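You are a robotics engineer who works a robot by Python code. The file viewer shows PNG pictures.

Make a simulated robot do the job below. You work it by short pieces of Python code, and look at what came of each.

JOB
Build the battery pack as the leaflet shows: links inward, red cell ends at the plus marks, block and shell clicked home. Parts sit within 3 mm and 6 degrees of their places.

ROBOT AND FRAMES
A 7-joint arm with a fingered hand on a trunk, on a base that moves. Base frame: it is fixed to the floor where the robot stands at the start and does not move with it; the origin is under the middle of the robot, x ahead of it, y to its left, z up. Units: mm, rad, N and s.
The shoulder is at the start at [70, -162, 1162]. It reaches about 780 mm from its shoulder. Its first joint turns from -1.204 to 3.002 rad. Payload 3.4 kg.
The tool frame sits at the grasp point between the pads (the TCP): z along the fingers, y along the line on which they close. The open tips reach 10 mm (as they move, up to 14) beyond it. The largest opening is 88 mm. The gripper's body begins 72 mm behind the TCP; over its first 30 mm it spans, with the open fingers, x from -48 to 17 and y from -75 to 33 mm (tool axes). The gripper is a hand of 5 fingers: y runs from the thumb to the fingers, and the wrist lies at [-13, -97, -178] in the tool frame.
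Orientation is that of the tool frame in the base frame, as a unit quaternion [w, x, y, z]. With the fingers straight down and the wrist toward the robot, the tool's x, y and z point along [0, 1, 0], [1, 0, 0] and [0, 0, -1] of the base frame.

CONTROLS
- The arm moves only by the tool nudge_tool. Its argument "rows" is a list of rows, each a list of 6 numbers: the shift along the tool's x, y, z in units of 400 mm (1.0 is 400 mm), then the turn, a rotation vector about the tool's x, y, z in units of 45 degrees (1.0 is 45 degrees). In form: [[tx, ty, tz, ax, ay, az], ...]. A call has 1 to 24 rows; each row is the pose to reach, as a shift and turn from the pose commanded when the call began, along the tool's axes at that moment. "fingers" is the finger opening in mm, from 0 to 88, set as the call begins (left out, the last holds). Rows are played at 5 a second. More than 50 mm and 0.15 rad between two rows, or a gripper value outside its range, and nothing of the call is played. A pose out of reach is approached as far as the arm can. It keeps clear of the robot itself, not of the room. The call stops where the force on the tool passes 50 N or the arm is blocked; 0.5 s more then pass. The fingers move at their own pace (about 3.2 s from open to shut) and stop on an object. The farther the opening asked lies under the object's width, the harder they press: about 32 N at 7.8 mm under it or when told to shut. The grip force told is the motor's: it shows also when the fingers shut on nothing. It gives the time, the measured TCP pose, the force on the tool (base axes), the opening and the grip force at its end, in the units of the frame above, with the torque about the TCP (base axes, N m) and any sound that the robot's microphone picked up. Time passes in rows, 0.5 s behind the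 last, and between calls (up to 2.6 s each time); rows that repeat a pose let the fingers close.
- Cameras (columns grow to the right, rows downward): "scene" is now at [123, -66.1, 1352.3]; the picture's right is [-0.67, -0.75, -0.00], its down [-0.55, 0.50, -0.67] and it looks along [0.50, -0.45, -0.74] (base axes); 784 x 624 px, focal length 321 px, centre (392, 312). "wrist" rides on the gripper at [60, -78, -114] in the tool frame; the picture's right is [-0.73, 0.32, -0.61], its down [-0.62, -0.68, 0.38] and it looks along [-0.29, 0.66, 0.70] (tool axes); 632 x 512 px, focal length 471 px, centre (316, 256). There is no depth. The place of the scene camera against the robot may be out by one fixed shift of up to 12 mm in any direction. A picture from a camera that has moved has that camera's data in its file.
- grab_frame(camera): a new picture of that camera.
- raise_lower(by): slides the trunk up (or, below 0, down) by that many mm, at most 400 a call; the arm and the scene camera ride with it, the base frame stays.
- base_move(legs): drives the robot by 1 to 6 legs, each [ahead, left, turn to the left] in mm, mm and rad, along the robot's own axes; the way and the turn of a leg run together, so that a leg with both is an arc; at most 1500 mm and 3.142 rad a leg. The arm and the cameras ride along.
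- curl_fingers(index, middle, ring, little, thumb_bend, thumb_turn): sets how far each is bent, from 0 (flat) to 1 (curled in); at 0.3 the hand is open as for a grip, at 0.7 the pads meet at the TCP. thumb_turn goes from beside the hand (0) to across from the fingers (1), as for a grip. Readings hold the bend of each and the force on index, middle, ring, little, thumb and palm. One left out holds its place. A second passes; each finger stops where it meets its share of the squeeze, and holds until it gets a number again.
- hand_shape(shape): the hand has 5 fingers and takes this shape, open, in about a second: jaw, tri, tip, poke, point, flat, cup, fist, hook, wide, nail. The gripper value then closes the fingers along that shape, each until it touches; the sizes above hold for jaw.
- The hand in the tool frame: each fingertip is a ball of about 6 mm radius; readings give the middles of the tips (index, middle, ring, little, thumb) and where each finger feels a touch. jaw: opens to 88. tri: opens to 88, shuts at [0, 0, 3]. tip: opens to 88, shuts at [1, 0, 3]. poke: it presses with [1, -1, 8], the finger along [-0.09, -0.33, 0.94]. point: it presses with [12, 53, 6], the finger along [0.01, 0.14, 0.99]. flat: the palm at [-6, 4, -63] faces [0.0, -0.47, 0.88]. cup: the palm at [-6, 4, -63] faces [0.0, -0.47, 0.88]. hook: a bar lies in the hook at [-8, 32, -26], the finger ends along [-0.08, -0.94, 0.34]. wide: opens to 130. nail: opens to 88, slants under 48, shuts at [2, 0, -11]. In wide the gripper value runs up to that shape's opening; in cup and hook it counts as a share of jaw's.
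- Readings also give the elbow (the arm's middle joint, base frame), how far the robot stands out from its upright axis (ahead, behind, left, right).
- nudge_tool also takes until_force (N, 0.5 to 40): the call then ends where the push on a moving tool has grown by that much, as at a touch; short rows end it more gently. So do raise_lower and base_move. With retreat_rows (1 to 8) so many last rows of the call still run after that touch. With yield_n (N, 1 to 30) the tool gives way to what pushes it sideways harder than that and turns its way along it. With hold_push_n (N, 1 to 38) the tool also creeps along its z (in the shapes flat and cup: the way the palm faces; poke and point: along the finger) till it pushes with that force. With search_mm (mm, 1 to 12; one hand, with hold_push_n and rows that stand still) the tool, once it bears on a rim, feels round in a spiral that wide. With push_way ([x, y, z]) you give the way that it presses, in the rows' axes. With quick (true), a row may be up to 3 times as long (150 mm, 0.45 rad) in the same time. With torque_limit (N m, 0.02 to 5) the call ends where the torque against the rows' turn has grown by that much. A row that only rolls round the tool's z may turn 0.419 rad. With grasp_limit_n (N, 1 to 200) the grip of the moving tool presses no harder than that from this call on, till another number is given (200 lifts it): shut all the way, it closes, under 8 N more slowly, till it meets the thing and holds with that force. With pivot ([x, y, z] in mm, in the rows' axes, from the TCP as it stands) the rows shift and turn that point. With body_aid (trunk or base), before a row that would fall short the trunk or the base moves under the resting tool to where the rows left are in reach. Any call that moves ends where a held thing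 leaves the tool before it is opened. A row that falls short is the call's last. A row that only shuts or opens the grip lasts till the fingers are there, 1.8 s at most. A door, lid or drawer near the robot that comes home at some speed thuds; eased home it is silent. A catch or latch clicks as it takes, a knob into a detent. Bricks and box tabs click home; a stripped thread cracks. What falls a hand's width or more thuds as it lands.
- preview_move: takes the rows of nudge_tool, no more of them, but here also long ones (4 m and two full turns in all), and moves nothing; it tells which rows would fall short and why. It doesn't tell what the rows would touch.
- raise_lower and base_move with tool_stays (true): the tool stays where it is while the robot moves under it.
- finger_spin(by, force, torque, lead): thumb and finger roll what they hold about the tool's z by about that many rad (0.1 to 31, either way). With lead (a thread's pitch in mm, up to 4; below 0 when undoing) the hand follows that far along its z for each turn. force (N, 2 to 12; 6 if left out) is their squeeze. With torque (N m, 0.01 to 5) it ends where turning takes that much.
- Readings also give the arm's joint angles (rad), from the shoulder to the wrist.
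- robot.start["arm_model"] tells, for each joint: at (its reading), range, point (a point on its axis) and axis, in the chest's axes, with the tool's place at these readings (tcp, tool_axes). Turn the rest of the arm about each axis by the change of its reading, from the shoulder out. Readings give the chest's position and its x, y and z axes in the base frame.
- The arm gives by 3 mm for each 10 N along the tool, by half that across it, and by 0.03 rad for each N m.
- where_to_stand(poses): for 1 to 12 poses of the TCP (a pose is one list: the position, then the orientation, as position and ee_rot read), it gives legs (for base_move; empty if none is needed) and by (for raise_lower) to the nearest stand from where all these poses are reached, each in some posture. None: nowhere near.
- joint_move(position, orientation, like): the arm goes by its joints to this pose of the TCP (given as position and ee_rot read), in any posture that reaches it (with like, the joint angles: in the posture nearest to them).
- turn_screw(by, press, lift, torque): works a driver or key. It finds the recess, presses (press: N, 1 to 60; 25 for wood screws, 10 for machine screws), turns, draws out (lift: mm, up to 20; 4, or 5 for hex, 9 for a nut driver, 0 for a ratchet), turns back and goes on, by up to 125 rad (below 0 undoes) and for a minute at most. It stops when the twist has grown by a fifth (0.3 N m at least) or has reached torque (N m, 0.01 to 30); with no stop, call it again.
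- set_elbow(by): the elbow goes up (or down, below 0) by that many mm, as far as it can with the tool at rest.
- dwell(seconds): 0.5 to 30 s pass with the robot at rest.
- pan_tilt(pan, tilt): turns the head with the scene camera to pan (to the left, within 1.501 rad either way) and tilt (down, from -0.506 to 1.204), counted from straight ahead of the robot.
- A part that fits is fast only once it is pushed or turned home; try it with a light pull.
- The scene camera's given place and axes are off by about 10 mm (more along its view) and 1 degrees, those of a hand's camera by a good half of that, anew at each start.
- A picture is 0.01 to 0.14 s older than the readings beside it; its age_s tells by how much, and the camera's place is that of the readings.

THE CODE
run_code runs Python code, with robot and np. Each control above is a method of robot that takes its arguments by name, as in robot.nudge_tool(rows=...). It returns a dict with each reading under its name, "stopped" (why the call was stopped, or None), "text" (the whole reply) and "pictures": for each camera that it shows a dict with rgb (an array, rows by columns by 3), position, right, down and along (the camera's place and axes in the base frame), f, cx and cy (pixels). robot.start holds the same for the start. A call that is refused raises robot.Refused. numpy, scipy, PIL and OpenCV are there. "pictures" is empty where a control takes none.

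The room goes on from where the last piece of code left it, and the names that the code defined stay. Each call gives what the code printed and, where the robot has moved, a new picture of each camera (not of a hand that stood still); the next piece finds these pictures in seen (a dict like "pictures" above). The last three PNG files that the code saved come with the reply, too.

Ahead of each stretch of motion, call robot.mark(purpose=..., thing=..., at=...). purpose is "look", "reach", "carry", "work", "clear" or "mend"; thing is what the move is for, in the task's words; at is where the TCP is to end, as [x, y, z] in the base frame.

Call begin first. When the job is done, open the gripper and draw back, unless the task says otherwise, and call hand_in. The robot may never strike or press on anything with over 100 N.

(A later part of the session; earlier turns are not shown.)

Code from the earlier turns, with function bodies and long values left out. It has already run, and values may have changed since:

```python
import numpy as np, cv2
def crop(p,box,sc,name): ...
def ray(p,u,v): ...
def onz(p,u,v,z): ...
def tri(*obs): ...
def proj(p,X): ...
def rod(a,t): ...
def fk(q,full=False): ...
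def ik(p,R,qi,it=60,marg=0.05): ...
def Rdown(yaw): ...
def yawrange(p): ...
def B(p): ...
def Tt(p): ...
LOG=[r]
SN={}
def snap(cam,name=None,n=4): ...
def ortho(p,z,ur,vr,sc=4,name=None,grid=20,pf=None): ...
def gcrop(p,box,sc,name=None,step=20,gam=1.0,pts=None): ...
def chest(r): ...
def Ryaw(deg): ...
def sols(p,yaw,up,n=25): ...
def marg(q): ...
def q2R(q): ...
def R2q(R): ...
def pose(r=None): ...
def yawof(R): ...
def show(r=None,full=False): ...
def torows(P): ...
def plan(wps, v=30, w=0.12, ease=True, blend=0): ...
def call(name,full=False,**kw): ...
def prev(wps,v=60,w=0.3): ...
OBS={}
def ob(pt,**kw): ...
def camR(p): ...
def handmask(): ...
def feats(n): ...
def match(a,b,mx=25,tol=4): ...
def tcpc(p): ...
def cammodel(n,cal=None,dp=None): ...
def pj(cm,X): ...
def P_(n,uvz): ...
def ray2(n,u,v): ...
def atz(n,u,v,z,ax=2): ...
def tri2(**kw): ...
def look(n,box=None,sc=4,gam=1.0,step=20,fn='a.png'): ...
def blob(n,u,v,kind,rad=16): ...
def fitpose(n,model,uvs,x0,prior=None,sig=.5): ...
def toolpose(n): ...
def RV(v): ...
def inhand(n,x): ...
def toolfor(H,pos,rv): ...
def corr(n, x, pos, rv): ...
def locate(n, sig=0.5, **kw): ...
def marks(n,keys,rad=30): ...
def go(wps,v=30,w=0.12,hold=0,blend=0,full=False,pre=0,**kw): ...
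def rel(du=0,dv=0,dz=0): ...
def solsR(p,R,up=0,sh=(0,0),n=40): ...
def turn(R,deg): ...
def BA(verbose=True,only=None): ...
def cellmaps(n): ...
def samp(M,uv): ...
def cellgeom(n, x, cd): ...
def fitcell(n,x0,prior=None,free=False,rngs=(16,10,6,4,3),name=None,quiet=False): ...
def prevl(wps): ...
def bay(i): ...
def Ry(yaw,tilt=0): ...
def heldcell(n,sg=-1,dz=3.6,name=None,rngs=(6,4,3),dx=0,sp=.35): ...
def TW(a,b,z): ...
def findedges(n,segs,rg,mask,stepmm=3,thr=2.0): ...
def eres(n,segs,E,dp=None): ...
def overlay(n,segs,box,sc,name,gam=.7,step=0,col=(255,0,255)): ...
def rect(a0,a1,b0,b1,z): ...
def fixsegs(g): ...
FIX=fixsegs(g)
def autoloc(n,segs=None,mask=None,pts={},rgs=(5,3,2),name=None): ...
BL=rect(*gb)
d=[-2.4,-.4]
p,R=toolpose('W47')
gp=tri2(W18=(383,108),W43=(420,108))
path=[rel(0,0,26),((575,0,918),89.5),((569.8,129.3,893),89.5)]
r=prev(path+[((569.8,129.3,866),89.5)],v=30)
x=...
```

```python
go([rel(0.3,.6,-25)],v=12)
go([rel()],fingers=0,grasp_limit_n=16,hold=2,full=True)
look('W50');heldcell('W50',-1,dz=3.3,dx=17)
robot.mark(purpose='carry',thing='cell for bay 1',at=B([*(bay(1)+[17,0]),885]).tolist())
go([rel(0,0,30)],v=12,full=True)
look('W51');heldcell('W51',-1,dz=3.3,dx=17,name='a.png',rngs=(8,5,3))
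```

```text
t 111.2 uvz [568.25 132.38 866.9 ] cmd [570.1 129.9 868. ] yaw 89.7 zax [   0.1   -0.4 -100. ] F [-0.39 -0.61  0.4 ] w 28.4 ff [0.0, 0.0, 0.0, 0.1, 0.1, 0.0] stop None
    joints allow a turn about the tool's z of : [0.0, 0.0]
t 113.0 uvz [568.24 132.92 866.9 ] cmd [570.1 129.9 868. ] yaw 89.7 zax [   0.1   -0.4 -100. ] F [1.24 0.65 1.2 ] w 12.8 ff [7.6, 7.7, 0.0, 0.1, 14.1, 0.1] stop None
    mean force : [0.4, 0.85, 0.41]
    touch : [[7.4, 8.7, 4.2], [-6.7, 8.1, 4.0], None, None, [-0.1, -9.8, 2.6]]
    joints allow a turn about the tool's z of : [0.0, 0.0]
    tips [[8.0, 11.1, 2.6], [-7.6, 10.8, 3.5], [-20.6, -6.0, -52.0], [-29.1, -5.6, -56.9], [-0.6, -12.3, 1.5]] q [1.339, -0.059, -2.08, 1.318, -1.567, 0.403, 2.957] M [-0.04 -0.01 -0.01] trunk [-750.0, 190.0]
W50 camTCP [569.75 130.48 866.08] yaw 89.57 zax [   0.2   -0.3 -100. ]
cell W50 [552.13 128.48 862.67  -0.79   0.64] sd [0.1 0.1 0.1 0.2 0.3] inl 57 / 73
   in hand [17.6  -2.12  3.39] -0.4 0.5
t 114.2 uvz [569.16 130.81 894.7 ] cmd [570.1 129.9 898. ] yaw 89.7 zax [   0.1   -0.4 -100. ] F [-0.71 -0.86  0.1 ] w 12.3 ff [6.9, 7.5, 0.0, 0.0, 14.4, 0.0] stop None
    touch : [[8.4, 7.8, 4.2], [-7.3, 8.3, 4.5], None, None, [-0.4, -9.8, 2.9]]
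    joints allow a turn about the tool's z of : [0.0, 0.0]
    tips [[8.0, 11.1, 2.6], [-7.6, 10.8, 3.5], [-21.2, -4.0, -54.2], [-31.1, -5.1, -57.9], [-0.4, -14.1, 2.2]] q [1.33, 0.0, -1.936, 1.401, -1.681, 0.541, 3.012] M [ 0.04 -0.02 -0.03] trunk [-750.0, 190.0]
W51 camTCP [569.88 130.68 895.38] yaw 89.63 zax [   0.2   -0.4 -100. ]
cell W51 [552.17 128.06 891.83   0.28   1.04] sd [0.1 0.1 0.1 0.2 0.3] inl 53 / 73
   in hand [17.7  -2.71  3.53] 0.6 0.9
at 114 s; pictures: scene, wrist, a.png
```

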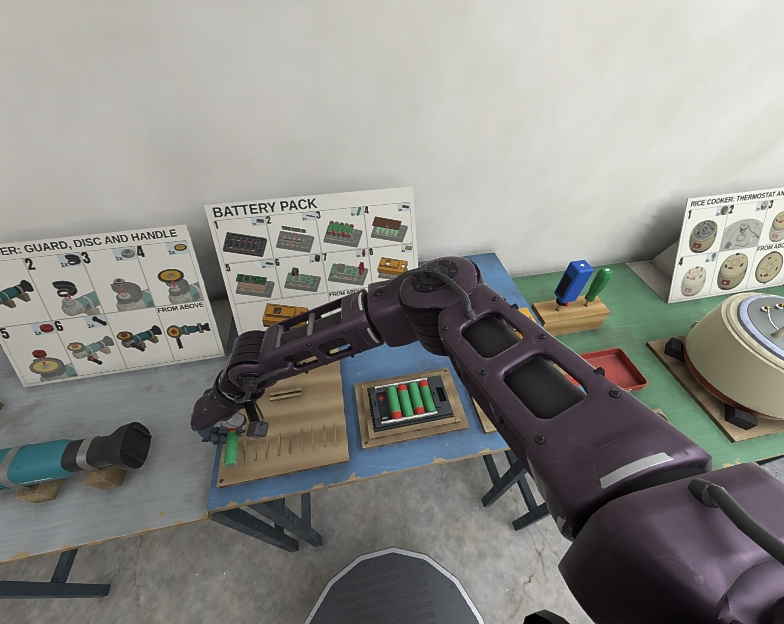

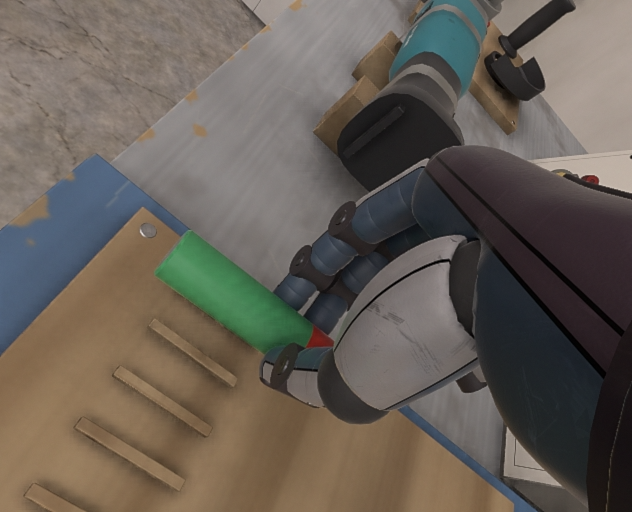

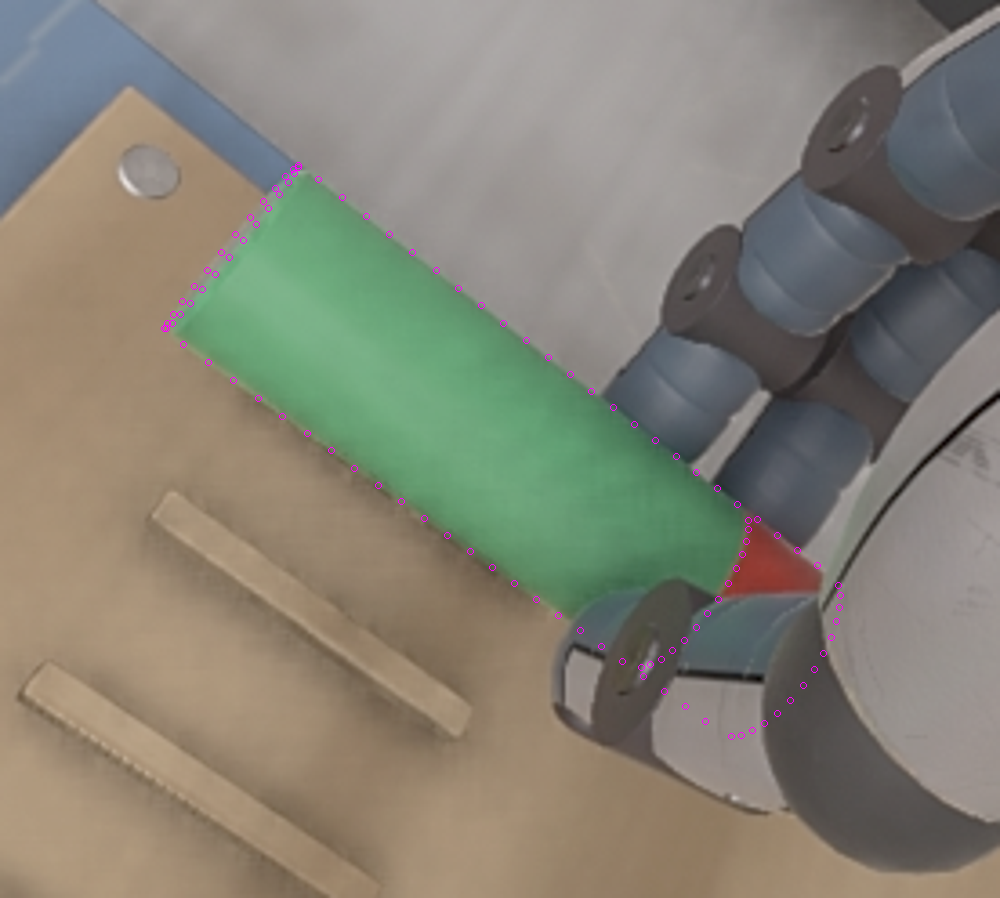

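```python
Rc=Ry(89.6,-3)
go([((578,80,915),89.6),((594,-100,916),Rc),((*(bay(1)+[17.8,.5]),900),Rc)],v=28,blend=.8,full=True)
look('W52');autoloc('W52',FIX+BL,name='b.png');x=heldcell('W52',-1,dz=4.2,dx=17.3,name='a.png',rngs=(8,5,3))
```

```text
t 116.8 uvz [ 596.81 -130.98  898.  ] cmd [ 598.29 -132.1   900.  ] yaw 89.7 zax [ -0.3   5.4 -99.9] F [ 1.03 -0.1  -0.2 ] w 12.2 ff [7.1, 7.2, 0.0, 0.0, 14.4, 0.0] stop None
    touch : [[7.5, 7.1, 3.6], [-7.0, 7.3, 4.1], None, None, [1.5, -9.9, 2.3]]
    joints allow a turn about the tool's z of : [0.175, -4.887]
    tips [[8.0, 11.1, 2.6], [-7.6, 10.8, 3.5], [-22.3, -3.9, -54.8], [-31.1, -5.1, -57.9], [1.7, -14.2, 1.7]] q [1.262, 0.775, -1.81, 1.71, -1.283, 0.62, 2.218] M [-0.01 -0.    0.01] trunk [-750.0, 190.0]
W52 camTCP [ 599.   -131.43  899.39] yaw 89.55 zax [  0.1   5.5 -99.8]
loc W52 [-1.08  0.08 -0.34] [-0.2  -0.05  0.04] inl 234 / 237 pts [] TCP [ 597.92 -131.35  899.04]
cell W52 [ 579.86 -133.29  894.98   -0.8     0.55] sd [0.1 0.1 0.1 0.2 0.2] inl 53 / 73
   in hand [18.05 -2.27  3.93] -0.4 0.5
at 117 s; pictures: scene, wrist, b.png, a.png
```

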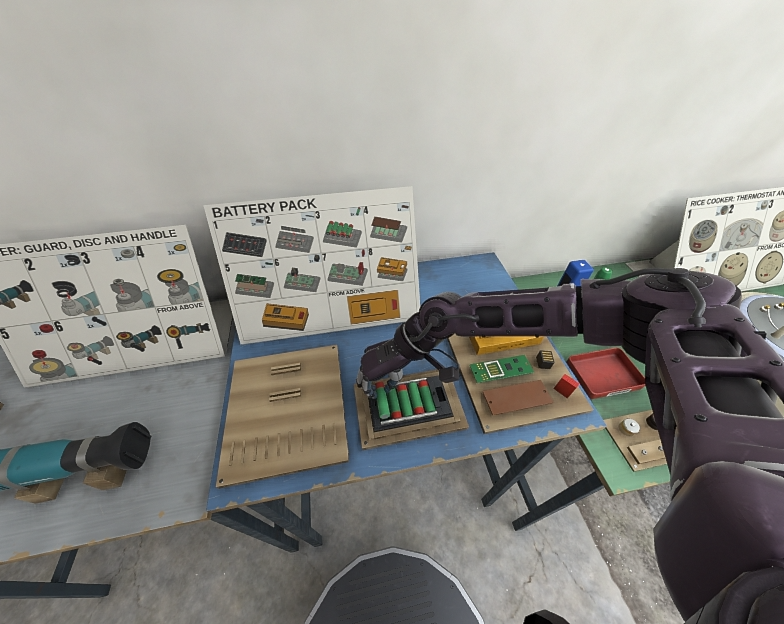

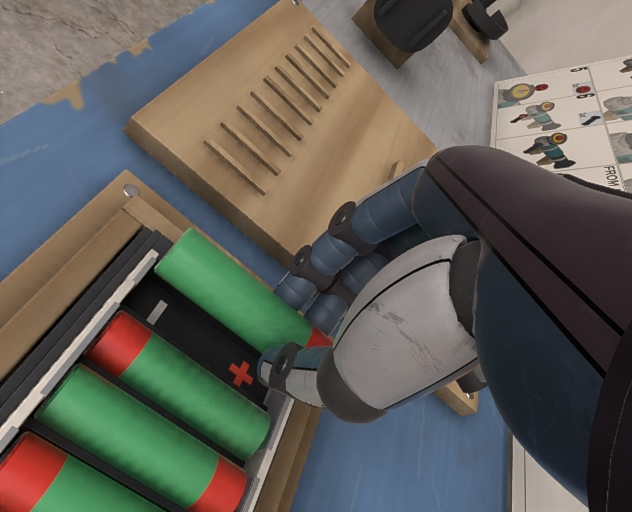

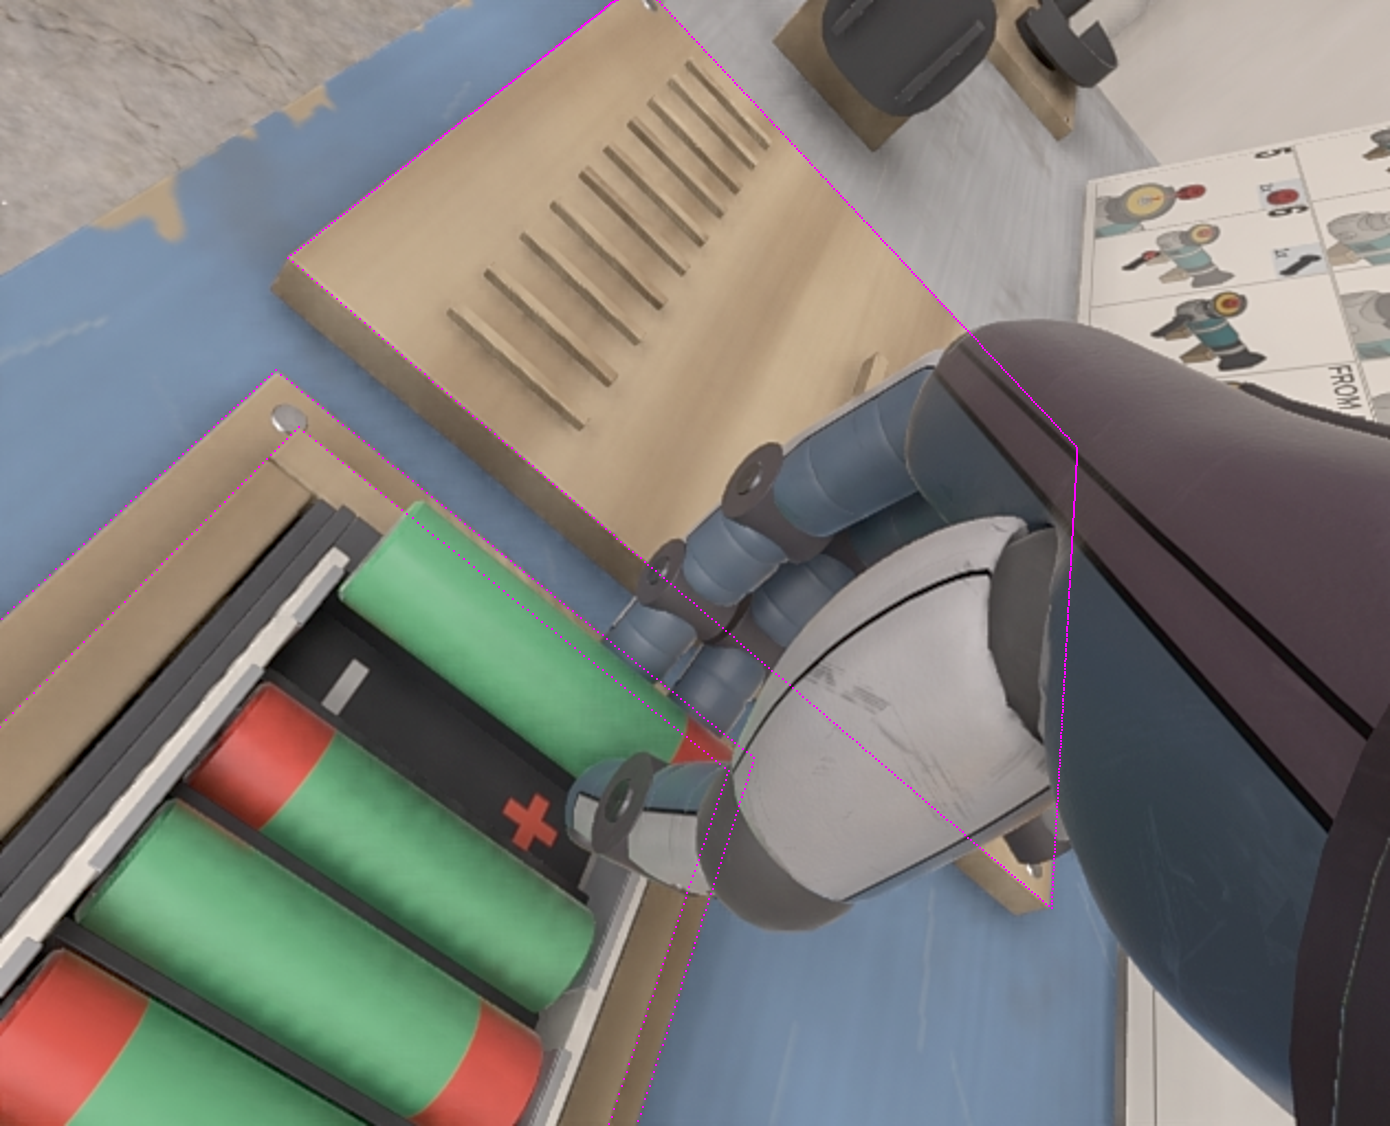

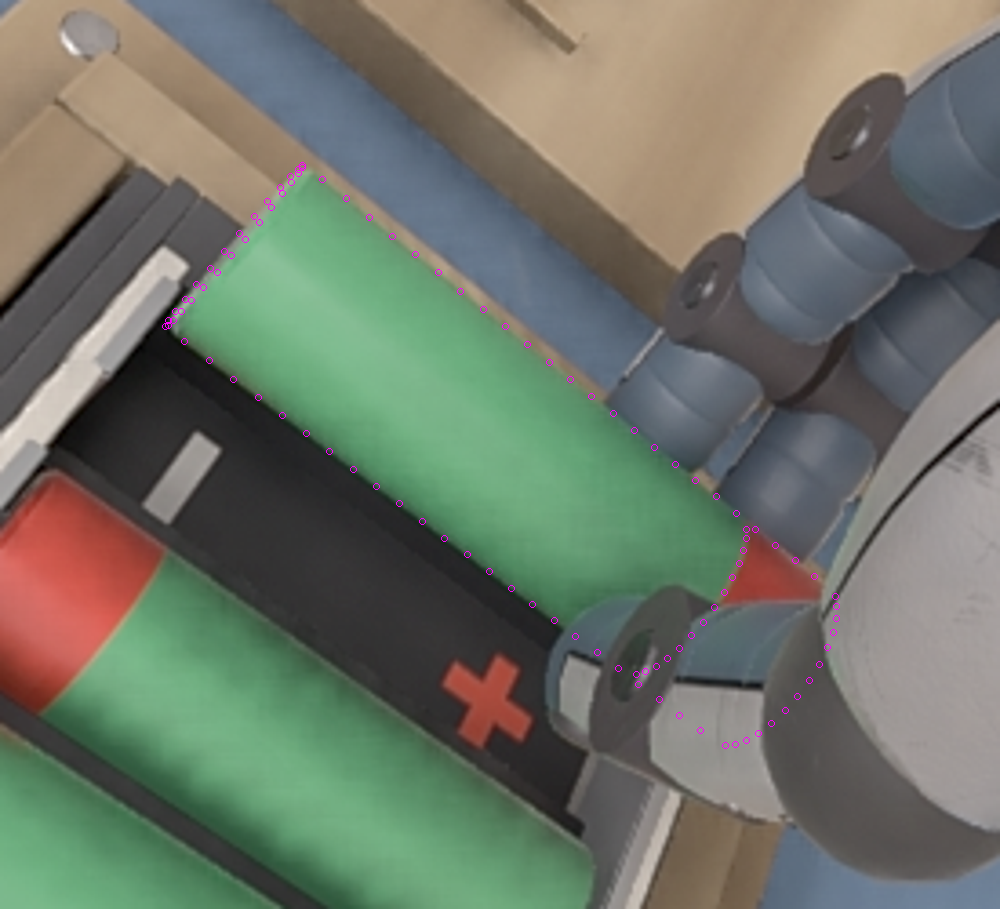

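```python
d=[.3,0]
go([rel(*d,888-x[2]),rel(*d,879-x[2])],v=3.2,until_force=2.5,full=True)
look('W53',(60,150,440,490),3.5,gam=.65)
autoloc('W53',FIX+BL);x=heldcell('W53',-1,dz=4.2,dx=17.8)
```

```text
t 118.7 uvz [ 596.25 -129.7   883.5 ] cmd [ 598.59 -132.1   884.58] yaw 89.5 zax [ -0.3   5.3 -99.9] F [-0.88  0.27 -0.3 ] w 12.2 ff [7.3, 7.0, 0.1, 0.0, 14.7, 0.0] stop stopped in row 6: the force on the tool changed by as much as was asked; the commanded pose now lies on the row's line, as far along as the tool got
    touch : [[7.8, 7.5, 4.1], [-6.4, 7.1, 4.2], None, None, [1.0, -10.1, 3.4]]
    joints allow a turn about the tool's z of : [0.175, -4.712]
    stopped in row 6 : the force on the tool changed by as much as was asked; the commanded pose now lies on the row's line, as far along as the tool got
    tips [[8.0, 11.1, 2.6], [-6.3, 10.6, 3.3], [-22.3, -3.9, -54.8], [-31.1, -5.1, -57.9], [1.7, -14.2, 1.7]] q [1.229, 0.757, -1.808, 1.676, -1.283, 0.606, 2.192] M [ 0.01 -0.01  0.03] trunk [-749.0, 191.0]
W53 camTCP [ 597.93 -130.89  883.56] yaw 89.56 zax [ -0.1   5.1 -99.9]
loc W53 [-0.24  0.4   1.17] [-0.11 -0.03 -0.  ] inl 230 / 234 pts [] TCP [ 597.69 -130.49  884.73]
cell W53 [ 579.53 -132.34  880.74   -0.95    0.6 ] sd [0.1 0.1 0.2 0.3 0.3] inl 42 / 74
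   in hand [18.13 -2.18  3.91] -0.5 0.7
at 119 s; pictures: scene, wrist, a.png
```

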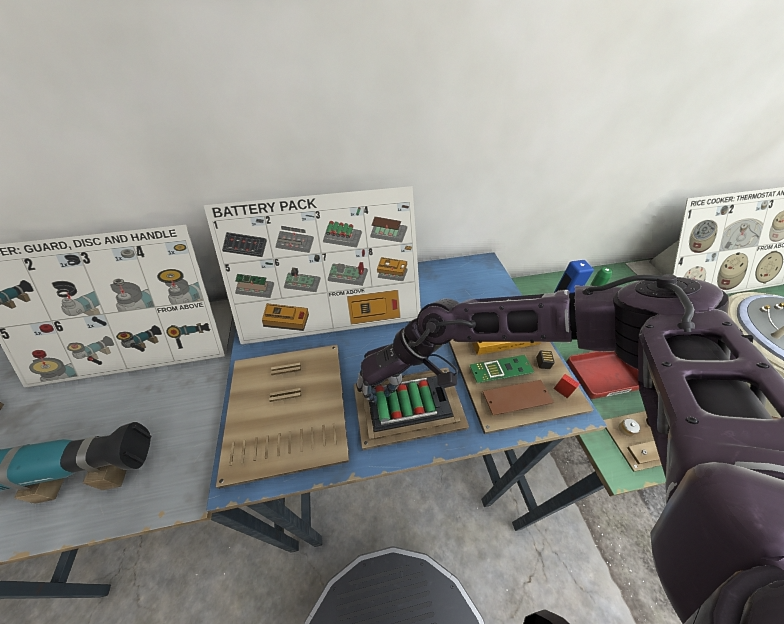

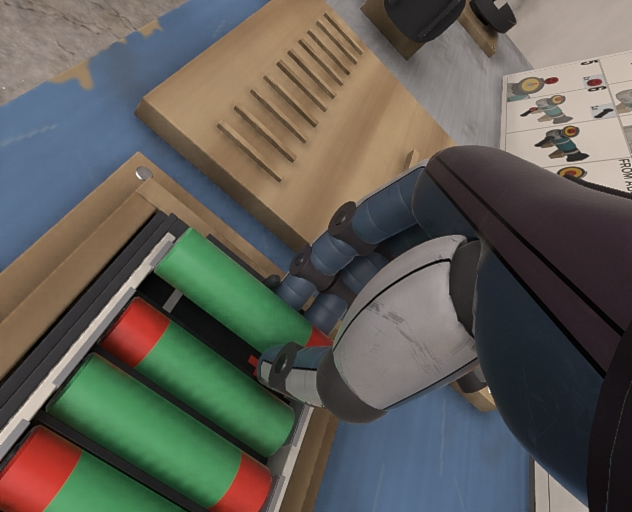

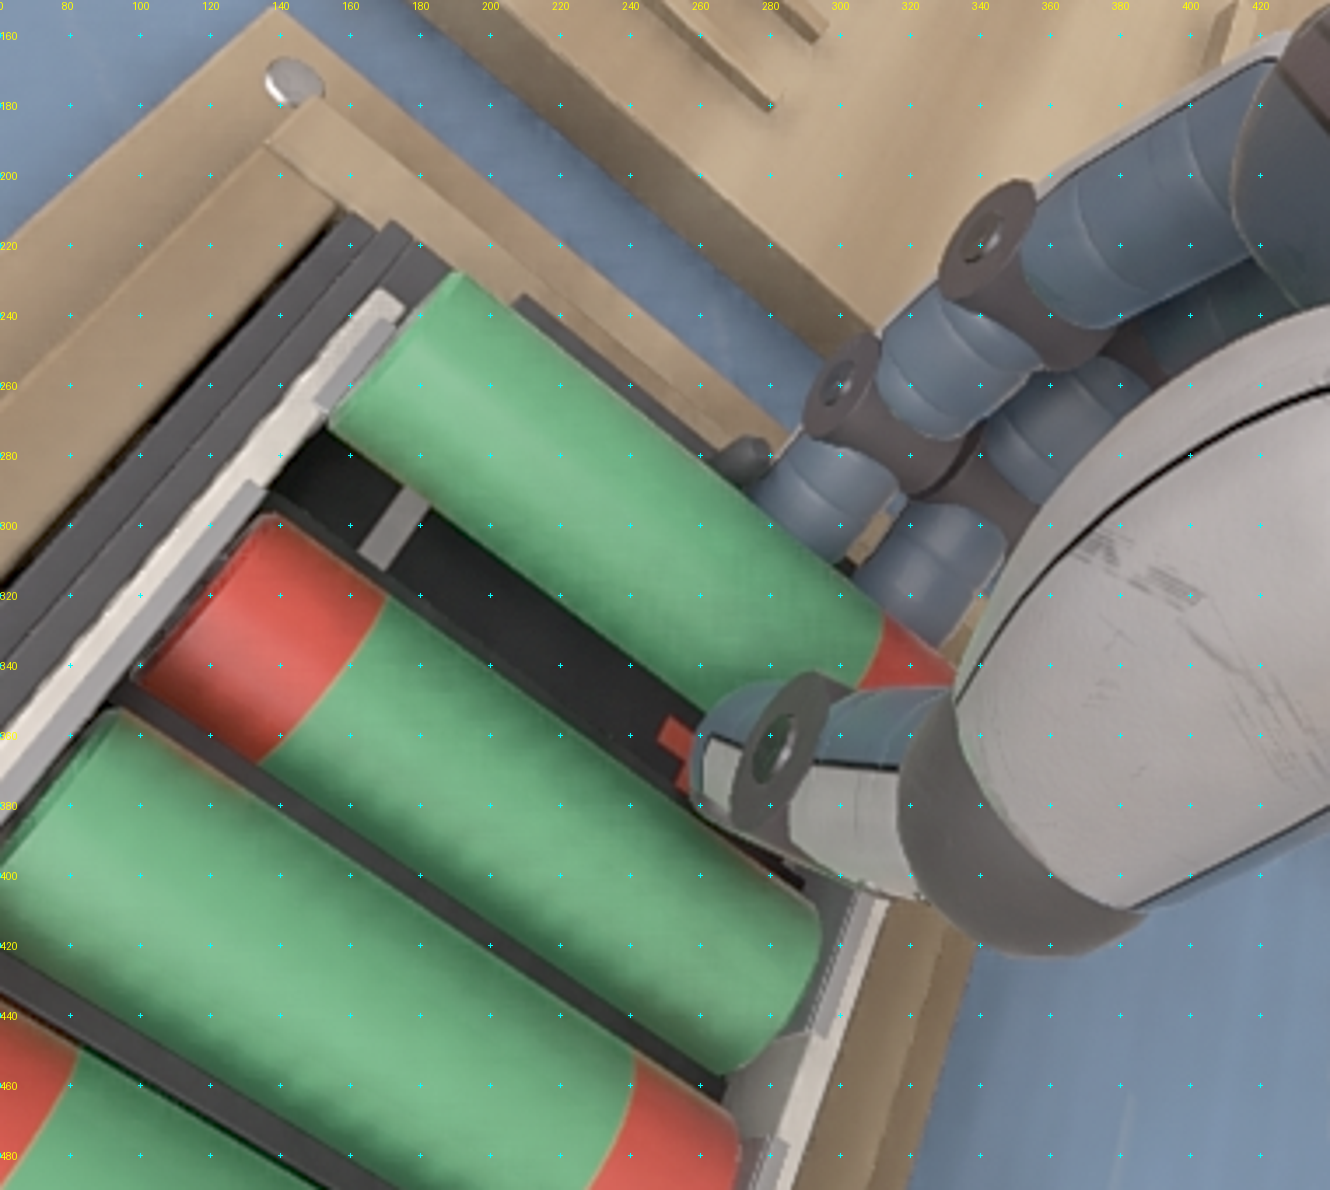

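```python
robot.mark(purpose='clear',thing='cell in bay 1',at=B([599,-132,915]).tolist())
go([rel(.6,-.6,1.0)],fingers=22)
look('W54',(60,150,440,490),3,gam=.65)
gcrop(SN['W29'],(230,0,500,180),5,'b.png',gam=.9)
ortho(dict(SN['S1'],n='S1'),868,(490,790),(-540,-290),4,'c.png',pf=lambda p,X:pj(cammodel(p['n']),X));
```

```text
t 119.3 uvz [ 597.63 -131.61  884.2 ] cmd [ 599.19 -132.7   885.58] yaw 89.5 zax [ -0.3   5.3 -99.9] F [ 0.34  0.48 -0.3 ] w 16.9 ff [0.0, 0.0, 0.0, 0.0, 0.1, 0.1] stop None
    joints allow a turn about the tool's z of : [0.175, -4.712]
W54 camTCP [ 598.86 -132.26  883.68] yaw 89.58 zax [ -0.    5.2 -99.9]
at 119 s; pictures: scene, wrist, a.png, b.png, c.png
```

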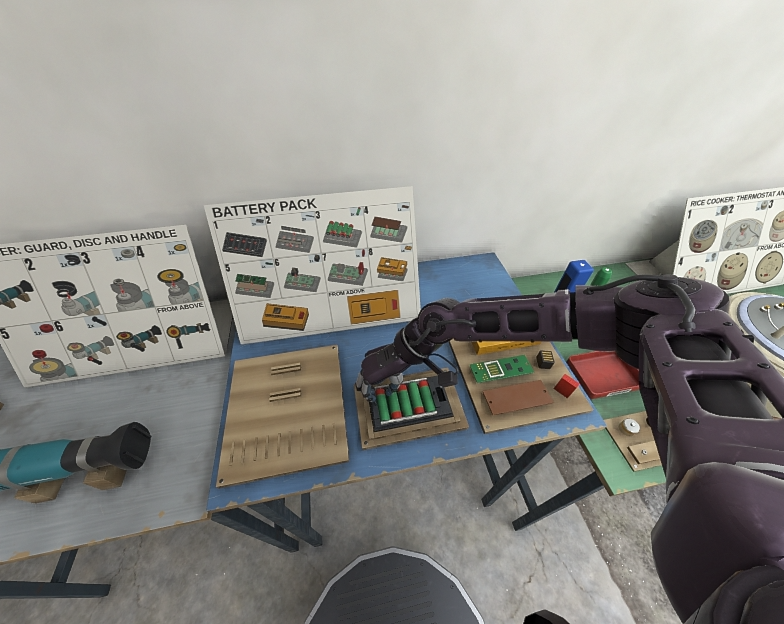

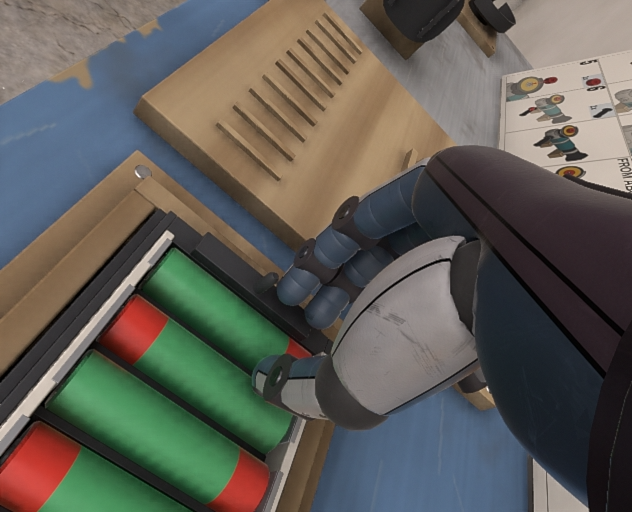

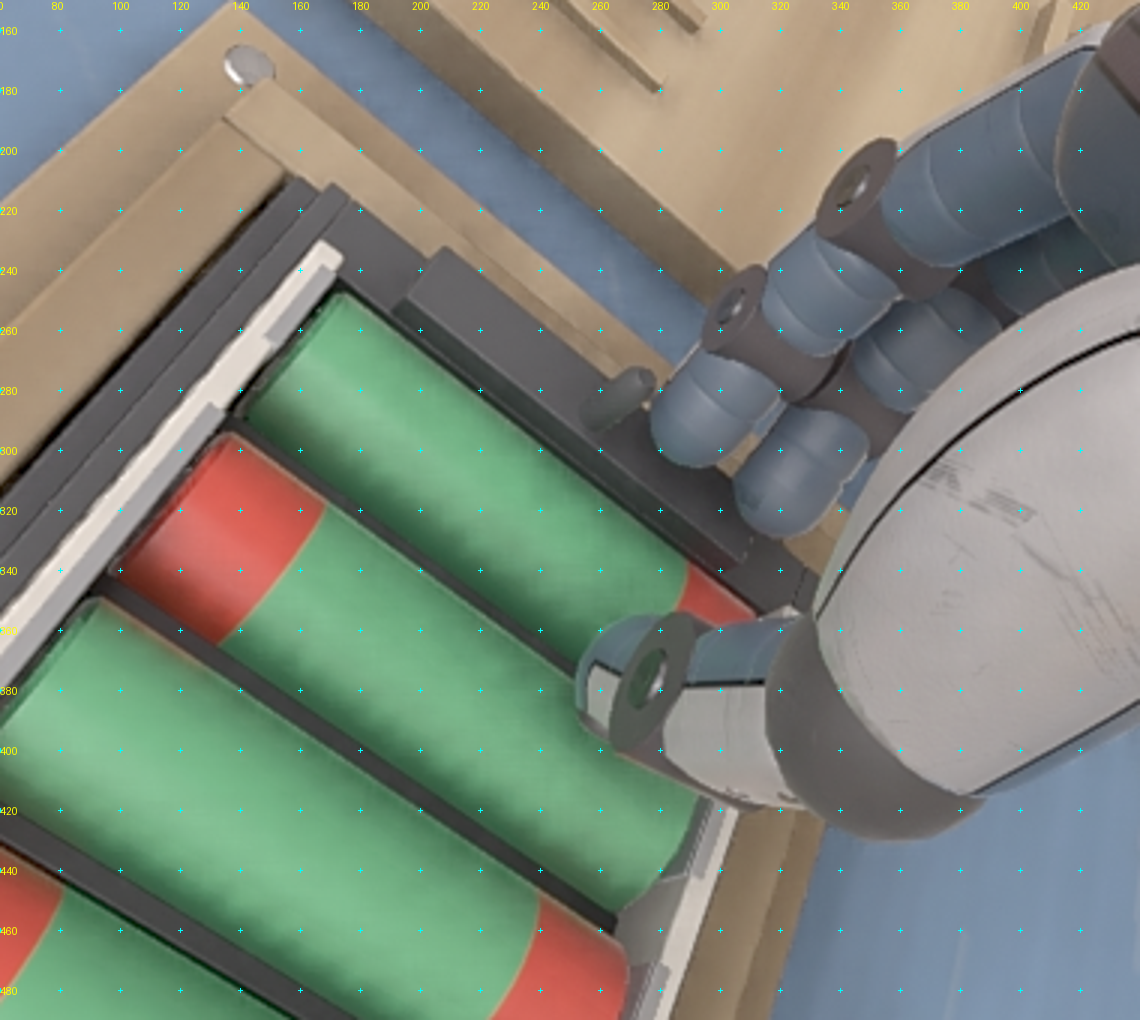

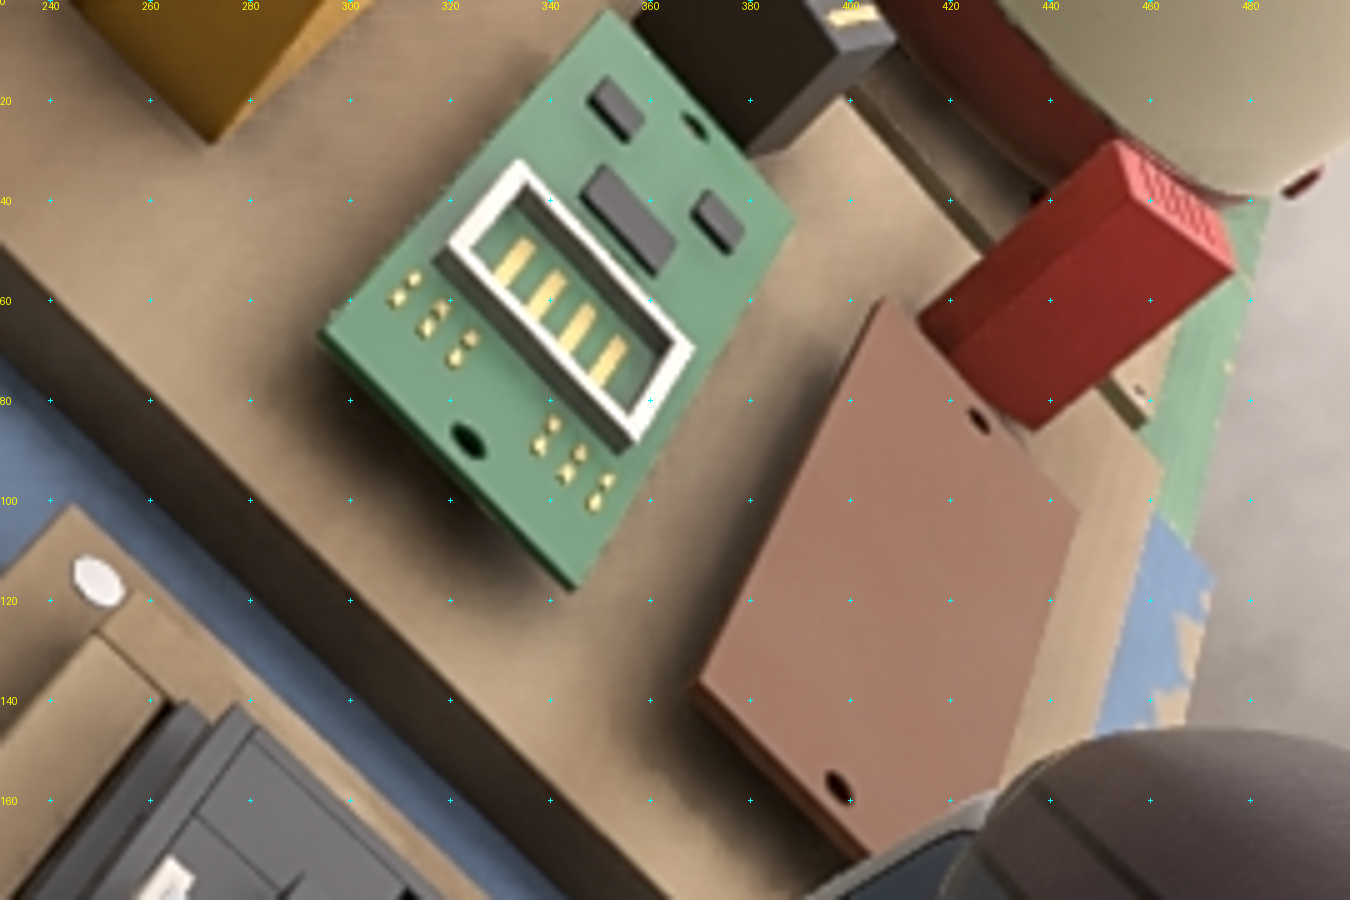

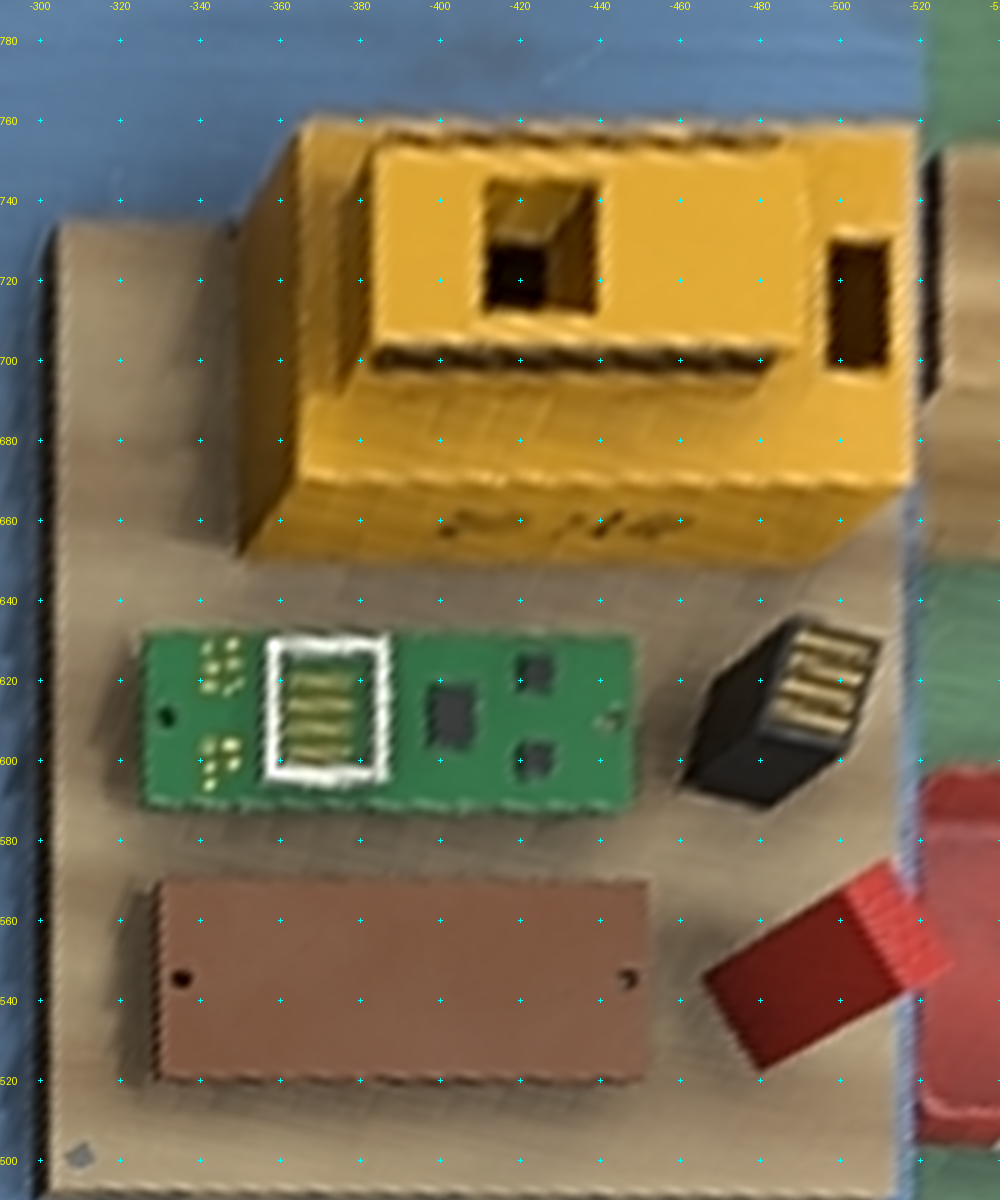

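```python
def intool(n,u,v,val,ax=0):
    p,R=toolpose(n);o,d=ray2(n,u,v);o=R.T@(o-p);d=R.T@d;return o+d*(val-o[ax])/d[ax]
for n,uv,uv2 in[('W1',(333,213),(360,198)),('W3',(319,228),(358,191)),('W4',(312,242),(351,203)),('W5',(306,251),(346,211)),('W9',(296,273),(338,229))]:
    t=SN[n]['last']['fingertips'][0];print(n,t,intool(n,*uv,t[0]+6.5),intool(n,*uv2,t[0]+7.5))
for n,uv in[('W1',(250,440)),('W3',(265,414)),('W4',(274,390)),('W5',(280,376))]:
    t=SN[n]['last']['fingertips'][4];print(n,t,intool(n,*uv,t[0]+8))
autoloc('W30');autoloc('W34')
ob('pcbHL',W29=(323.7,88),S1=(486.8,343.7),W9=(433.5,492),W10=(497,505))
ob('pcbHR',W29=(369,25),S1=(543.7,333.7));ob('shHL',W29=(397.7,157.3),S1=(504.5,374.7));ob('shHR',W29=(425.8,84),S1=(565.5,363.2))
ob('pcbFL',W29=(294.5,65.3),W9=(431,452.5),W10=(493,474));
ob('fixscrewFR',W29=(249.7,116),S1=(452.3,342.3))
for k in('pcbHL','pcbHR','shHL','shHR','pcbFL','fixscrewFR'):print(k,tri2(**OBS[k]))
for uv in[(294.5,65.3),(345.5,117),(351.5,1),(389.3,44.5),(370,135.7),(407,59),(445.7,102.5)]:print(atz('W29',*uv,868))
gcrop(SN['W9'],(380,380,560,512),7,'a.png',step=10);gcrop(SN['W30'],(290,0,520,190),6,'b.png',step=10)
```

```text
W1 [5.0, 48.8, 1.6] [11.5  47.18 -9.04] [ 12.5   40.44 -28.2 ]
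W3 [6.7, 32.1, 3.2] [13.2  37.51 -7.25] [ 14.2   42.88 -27.98]
W4 [6.9, 21.3, 2.1] [13.4  28.92 -7.84] [ 14.4   36.18 -27.25]
W5 [7.7, 14.2, 2.9] [14.2  22.79 -8.66] [ 15.2   30.22 -28.06]
W9 [7.2, 4.0, 3.2] [13.7  12.33 -8.31] [ 14.7   21.92 -27.14]
W1 [0.1, -49.8, 0.6] [  8.1  -45.98 -17.18]
W3 [-0.2, -31.1, 3.2] [  7.8  -38.92 -18.4 ]
W4 [-0.6, -21.9, 2.2] [  7.4  -31.24 -16.63]
W5 [0.1, -16.6, 2.4] [  8.1  -27.62 -18.01]
loc W30 [-0.19 -0.3   0.64] [0.31 0.17 0.1 ] inl 165 / 201 pts [] TCP [ 581.87 -156.04  875.5 ]
loc W34 [ 1.39 -1.31  0.45] [0.25 0.1  0.04] inl 202 / 234 pts [] TCP [550.7  -30.96 901.95]
pcbHL (array([ 616.43, -329.1 ,  865.03]), {'W29': [-4.7, -0.1], 'S1': [-2.7, -1.1], 'W9': [-3.2, -8.6], 'W10': [6.1, 8.4]})
pcbHR (array([ 613.14, -444.6 ,  865.61]), {'W29': [-0.0, 0.1], 'S1': [0.1, -0.3]})
shHL (array([ 547.52, -337.16,  865.49]), {'W29': [-0.0, 0.2], 'S1': [0.2, -0.4]})
shHR (array([ 547.29, -448.96,  866.02]), {'W29': [-0.0, 0.3], 'S1': [0.2, -0.6]})
pcbFL (array([ 635.83, -328.61,  863.06]), {'W29': [-1.0, 1.6], 'W9': [1.0, -0.2], 'W10': [0.8, -0.2]})
fixscrewFR (array([ 636.56, -277.1 ,  853.85]), {'W29': [-0.0, 0.0], 'S1': [0.0, -0.1]})
[ 636.04 -322.53  868.  ]
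[ 593.44 -322.33  868.  ]
[ 634.77 -444.53  868.  ]
[ 591.85 -442.92  868.  ]
[ 573.38 -327.34  868.  ]
[ 572.95 -449.77  868.  ]
[ 524.36 -449.56  868.  ]
at 119 s; pictures: a.png, b.png
```

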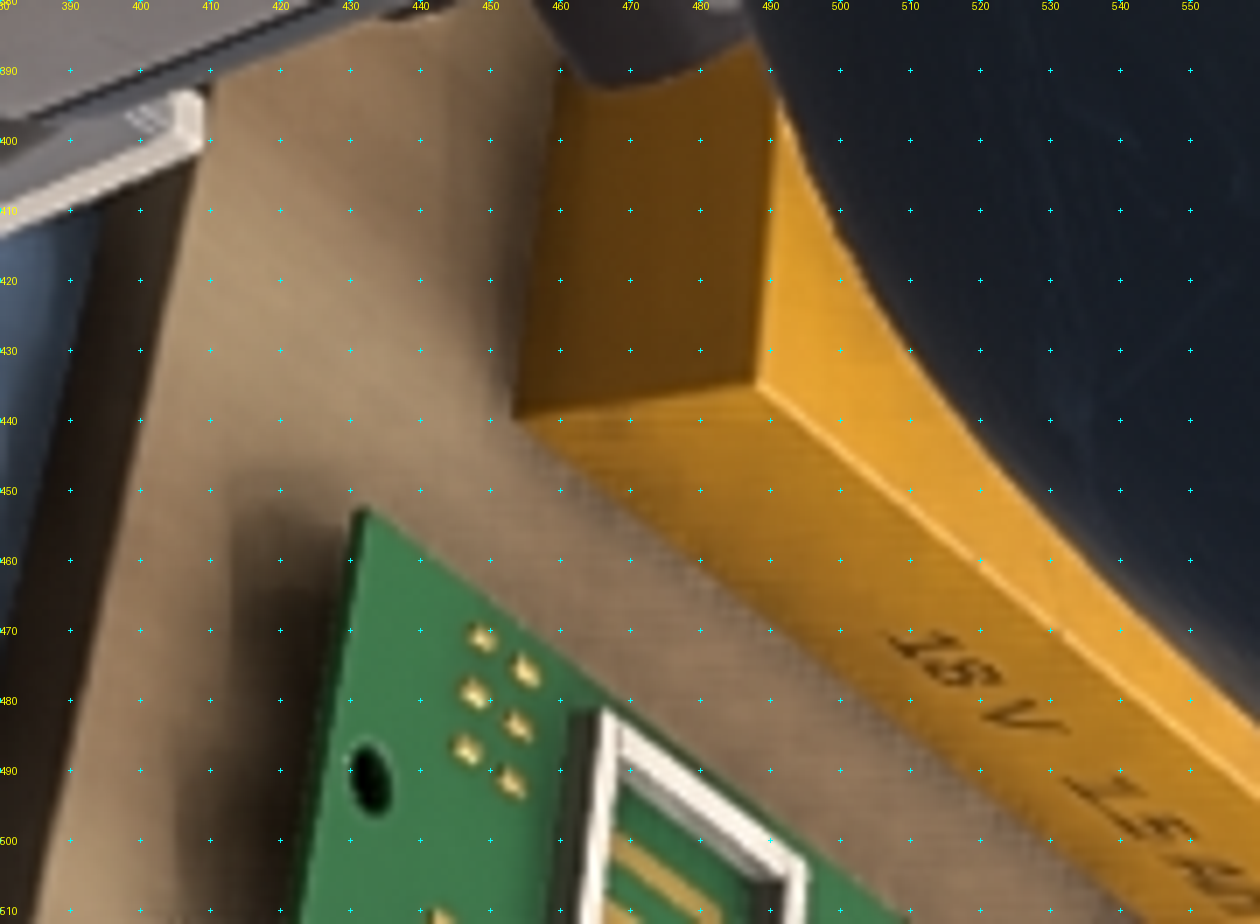

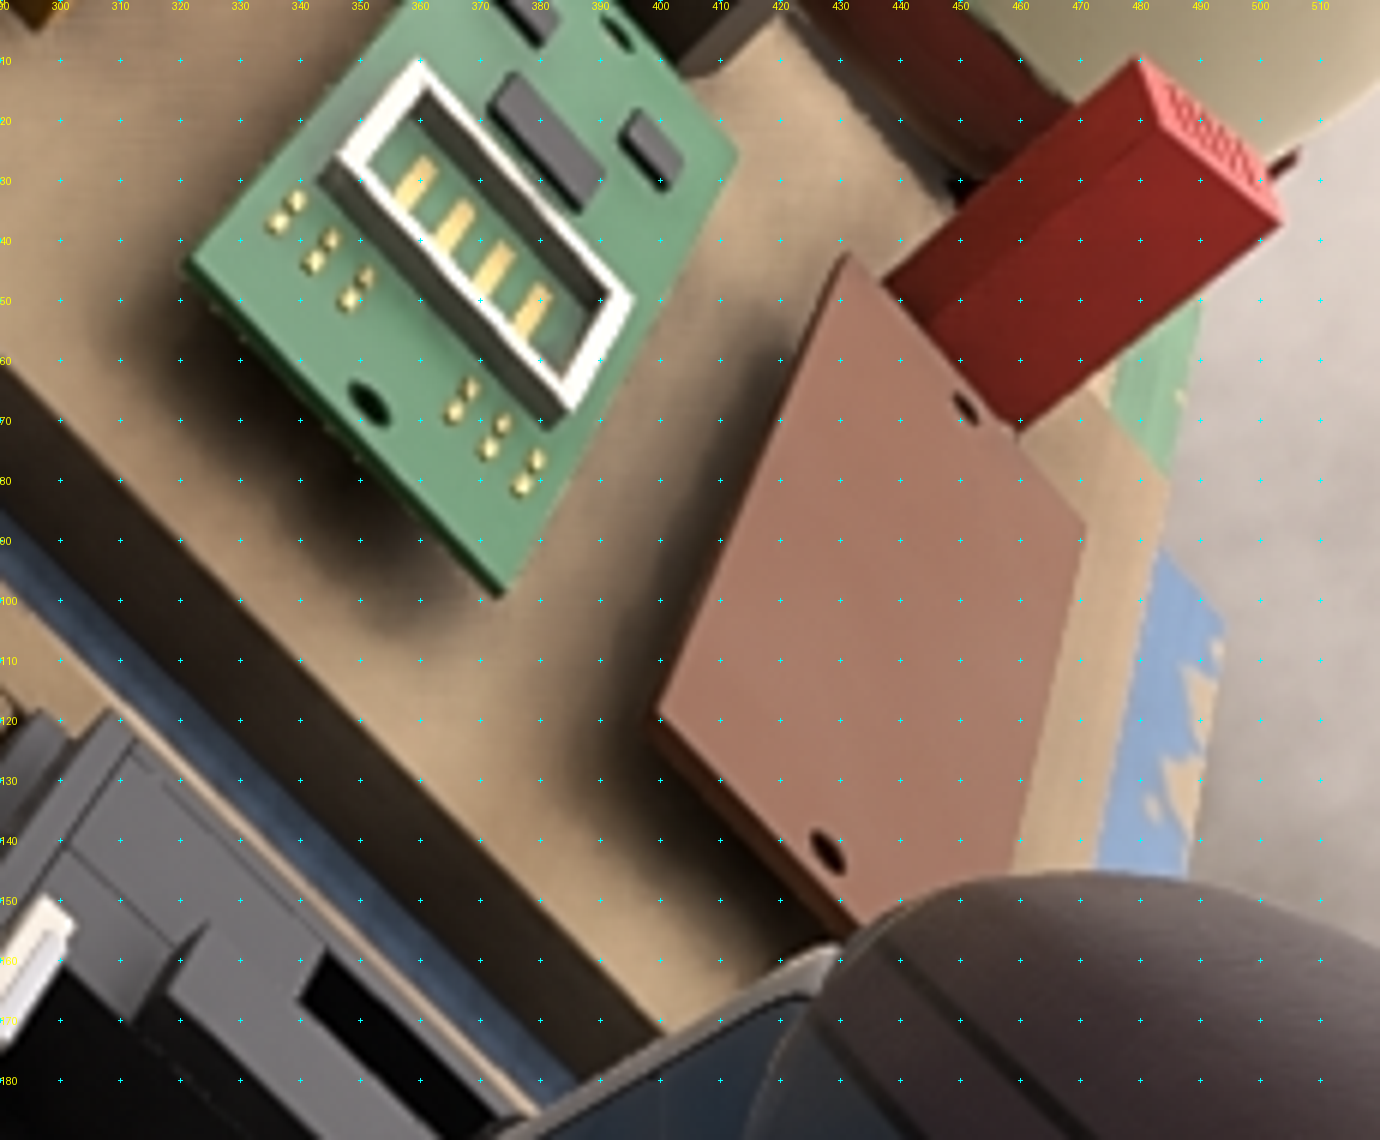

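```python
for k in('pcbHL','pcbHR','shHL','shHR','pcbFL'):OBS.pop(k)
go([rel(0,0,30),((590,-150,950),Ry(89.6,0))],v=20,blend=.6,fingers=58,full=True)
prev([((560,-300,960),30),((535,-395,945),-0.4)],v=30,w=.14)
cp,cR=chest(LOG[-1]);qa=np.array(LOG[-1]['joint angles'])
qb,ok=ik(cR.T@(B([535,-400,945])-cp),cR.T@Ryaw(-.4),[1.2,1.2,-1.8,2.1,0.4,-0.9,1.5],100);print(qb,ok)
for t in np.linspace(0,1,9):
    x_,R_=fk(qa+(qb-qa)*t);print(Tt(cp+cR@x_),round(yawof(cR@R_)),Tt(cR@R_[:,2]))
```

```text
t 121.0 uvz [ 589.42 -149.96  951.6 ] cmd [ 590. -150.  950.] yaw 89.9 zax [  -0.2   -0.  -100. ] F [-0.3   0.19  0.4 ] w 57.2 ff [0.1, 0.0, 0.0, 0.0, 0.0, 0.1] stop None
    joints allow a turn about the tool's z of : [0.349, -5.76]
    tips [[6.4, 34.1, 3.3], [-8.4, 34.6, 3.4], [-20.9, -6.3, -46.4], [-30.6, -6.9, -51.6], [0.3, -36.4, 1.8]] q [1.401, 0.859, -1.82, 1.857, -1.33, 0.721, 2.36] M [-0.    0.01  0.  ] trunk [-749.0, 191.0]
12 would fall short: row 8, 9, 10, 11, 12 (row 8: joint 6, 7 at its end (1 is at the shoulder); short by 8.0 mm and 0.052 rad; another posture of the arm reaches the last pose; with body_aid the robot looks for a place from which the rows are in reach)
fingertips at the last pose, as now bent (base frame): [[365.0, -582.0, 942.0], [359.0, -596.0, 941.0], [317.0, -592.0, 991.0], [313.0, -599.0, 997.0], [298.0, -560.0, 943.0]]
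[ 1.25  1.62 -1.85  2.23  0.53 -0.7   1.15] True
[ 587.88 -147.72  949.93] 90 [-0. -0. -1.]
[ 584.24 -139.2   969.94] 84 [-0.    0.21 -0.98]
[ 593.57 -143.43  990.88] 74 [ 0.06  0.37 -0.93]
[ 610.3  -163.58 1006.37] 61 [ 0.16  0.44 -0.88]
[ 626.27 -199.67 1011.81] 46 [ 0.27  0.43 -0.86]
[ 632.56 -248.34 1005.45] 32 [ 0.33  0.35 -0.88]
[ 621.62 -303.26  988.86] 19 [ 0.31  0.22 -0.93]
[ 589.12 -356.45  966.55] 8 [ 0.2   0.09 -0.98]
[ 535.04 -399.99  945.01] 0 [ 0.  0. -1.]
at 121 s; pictures: scene, wrist
```

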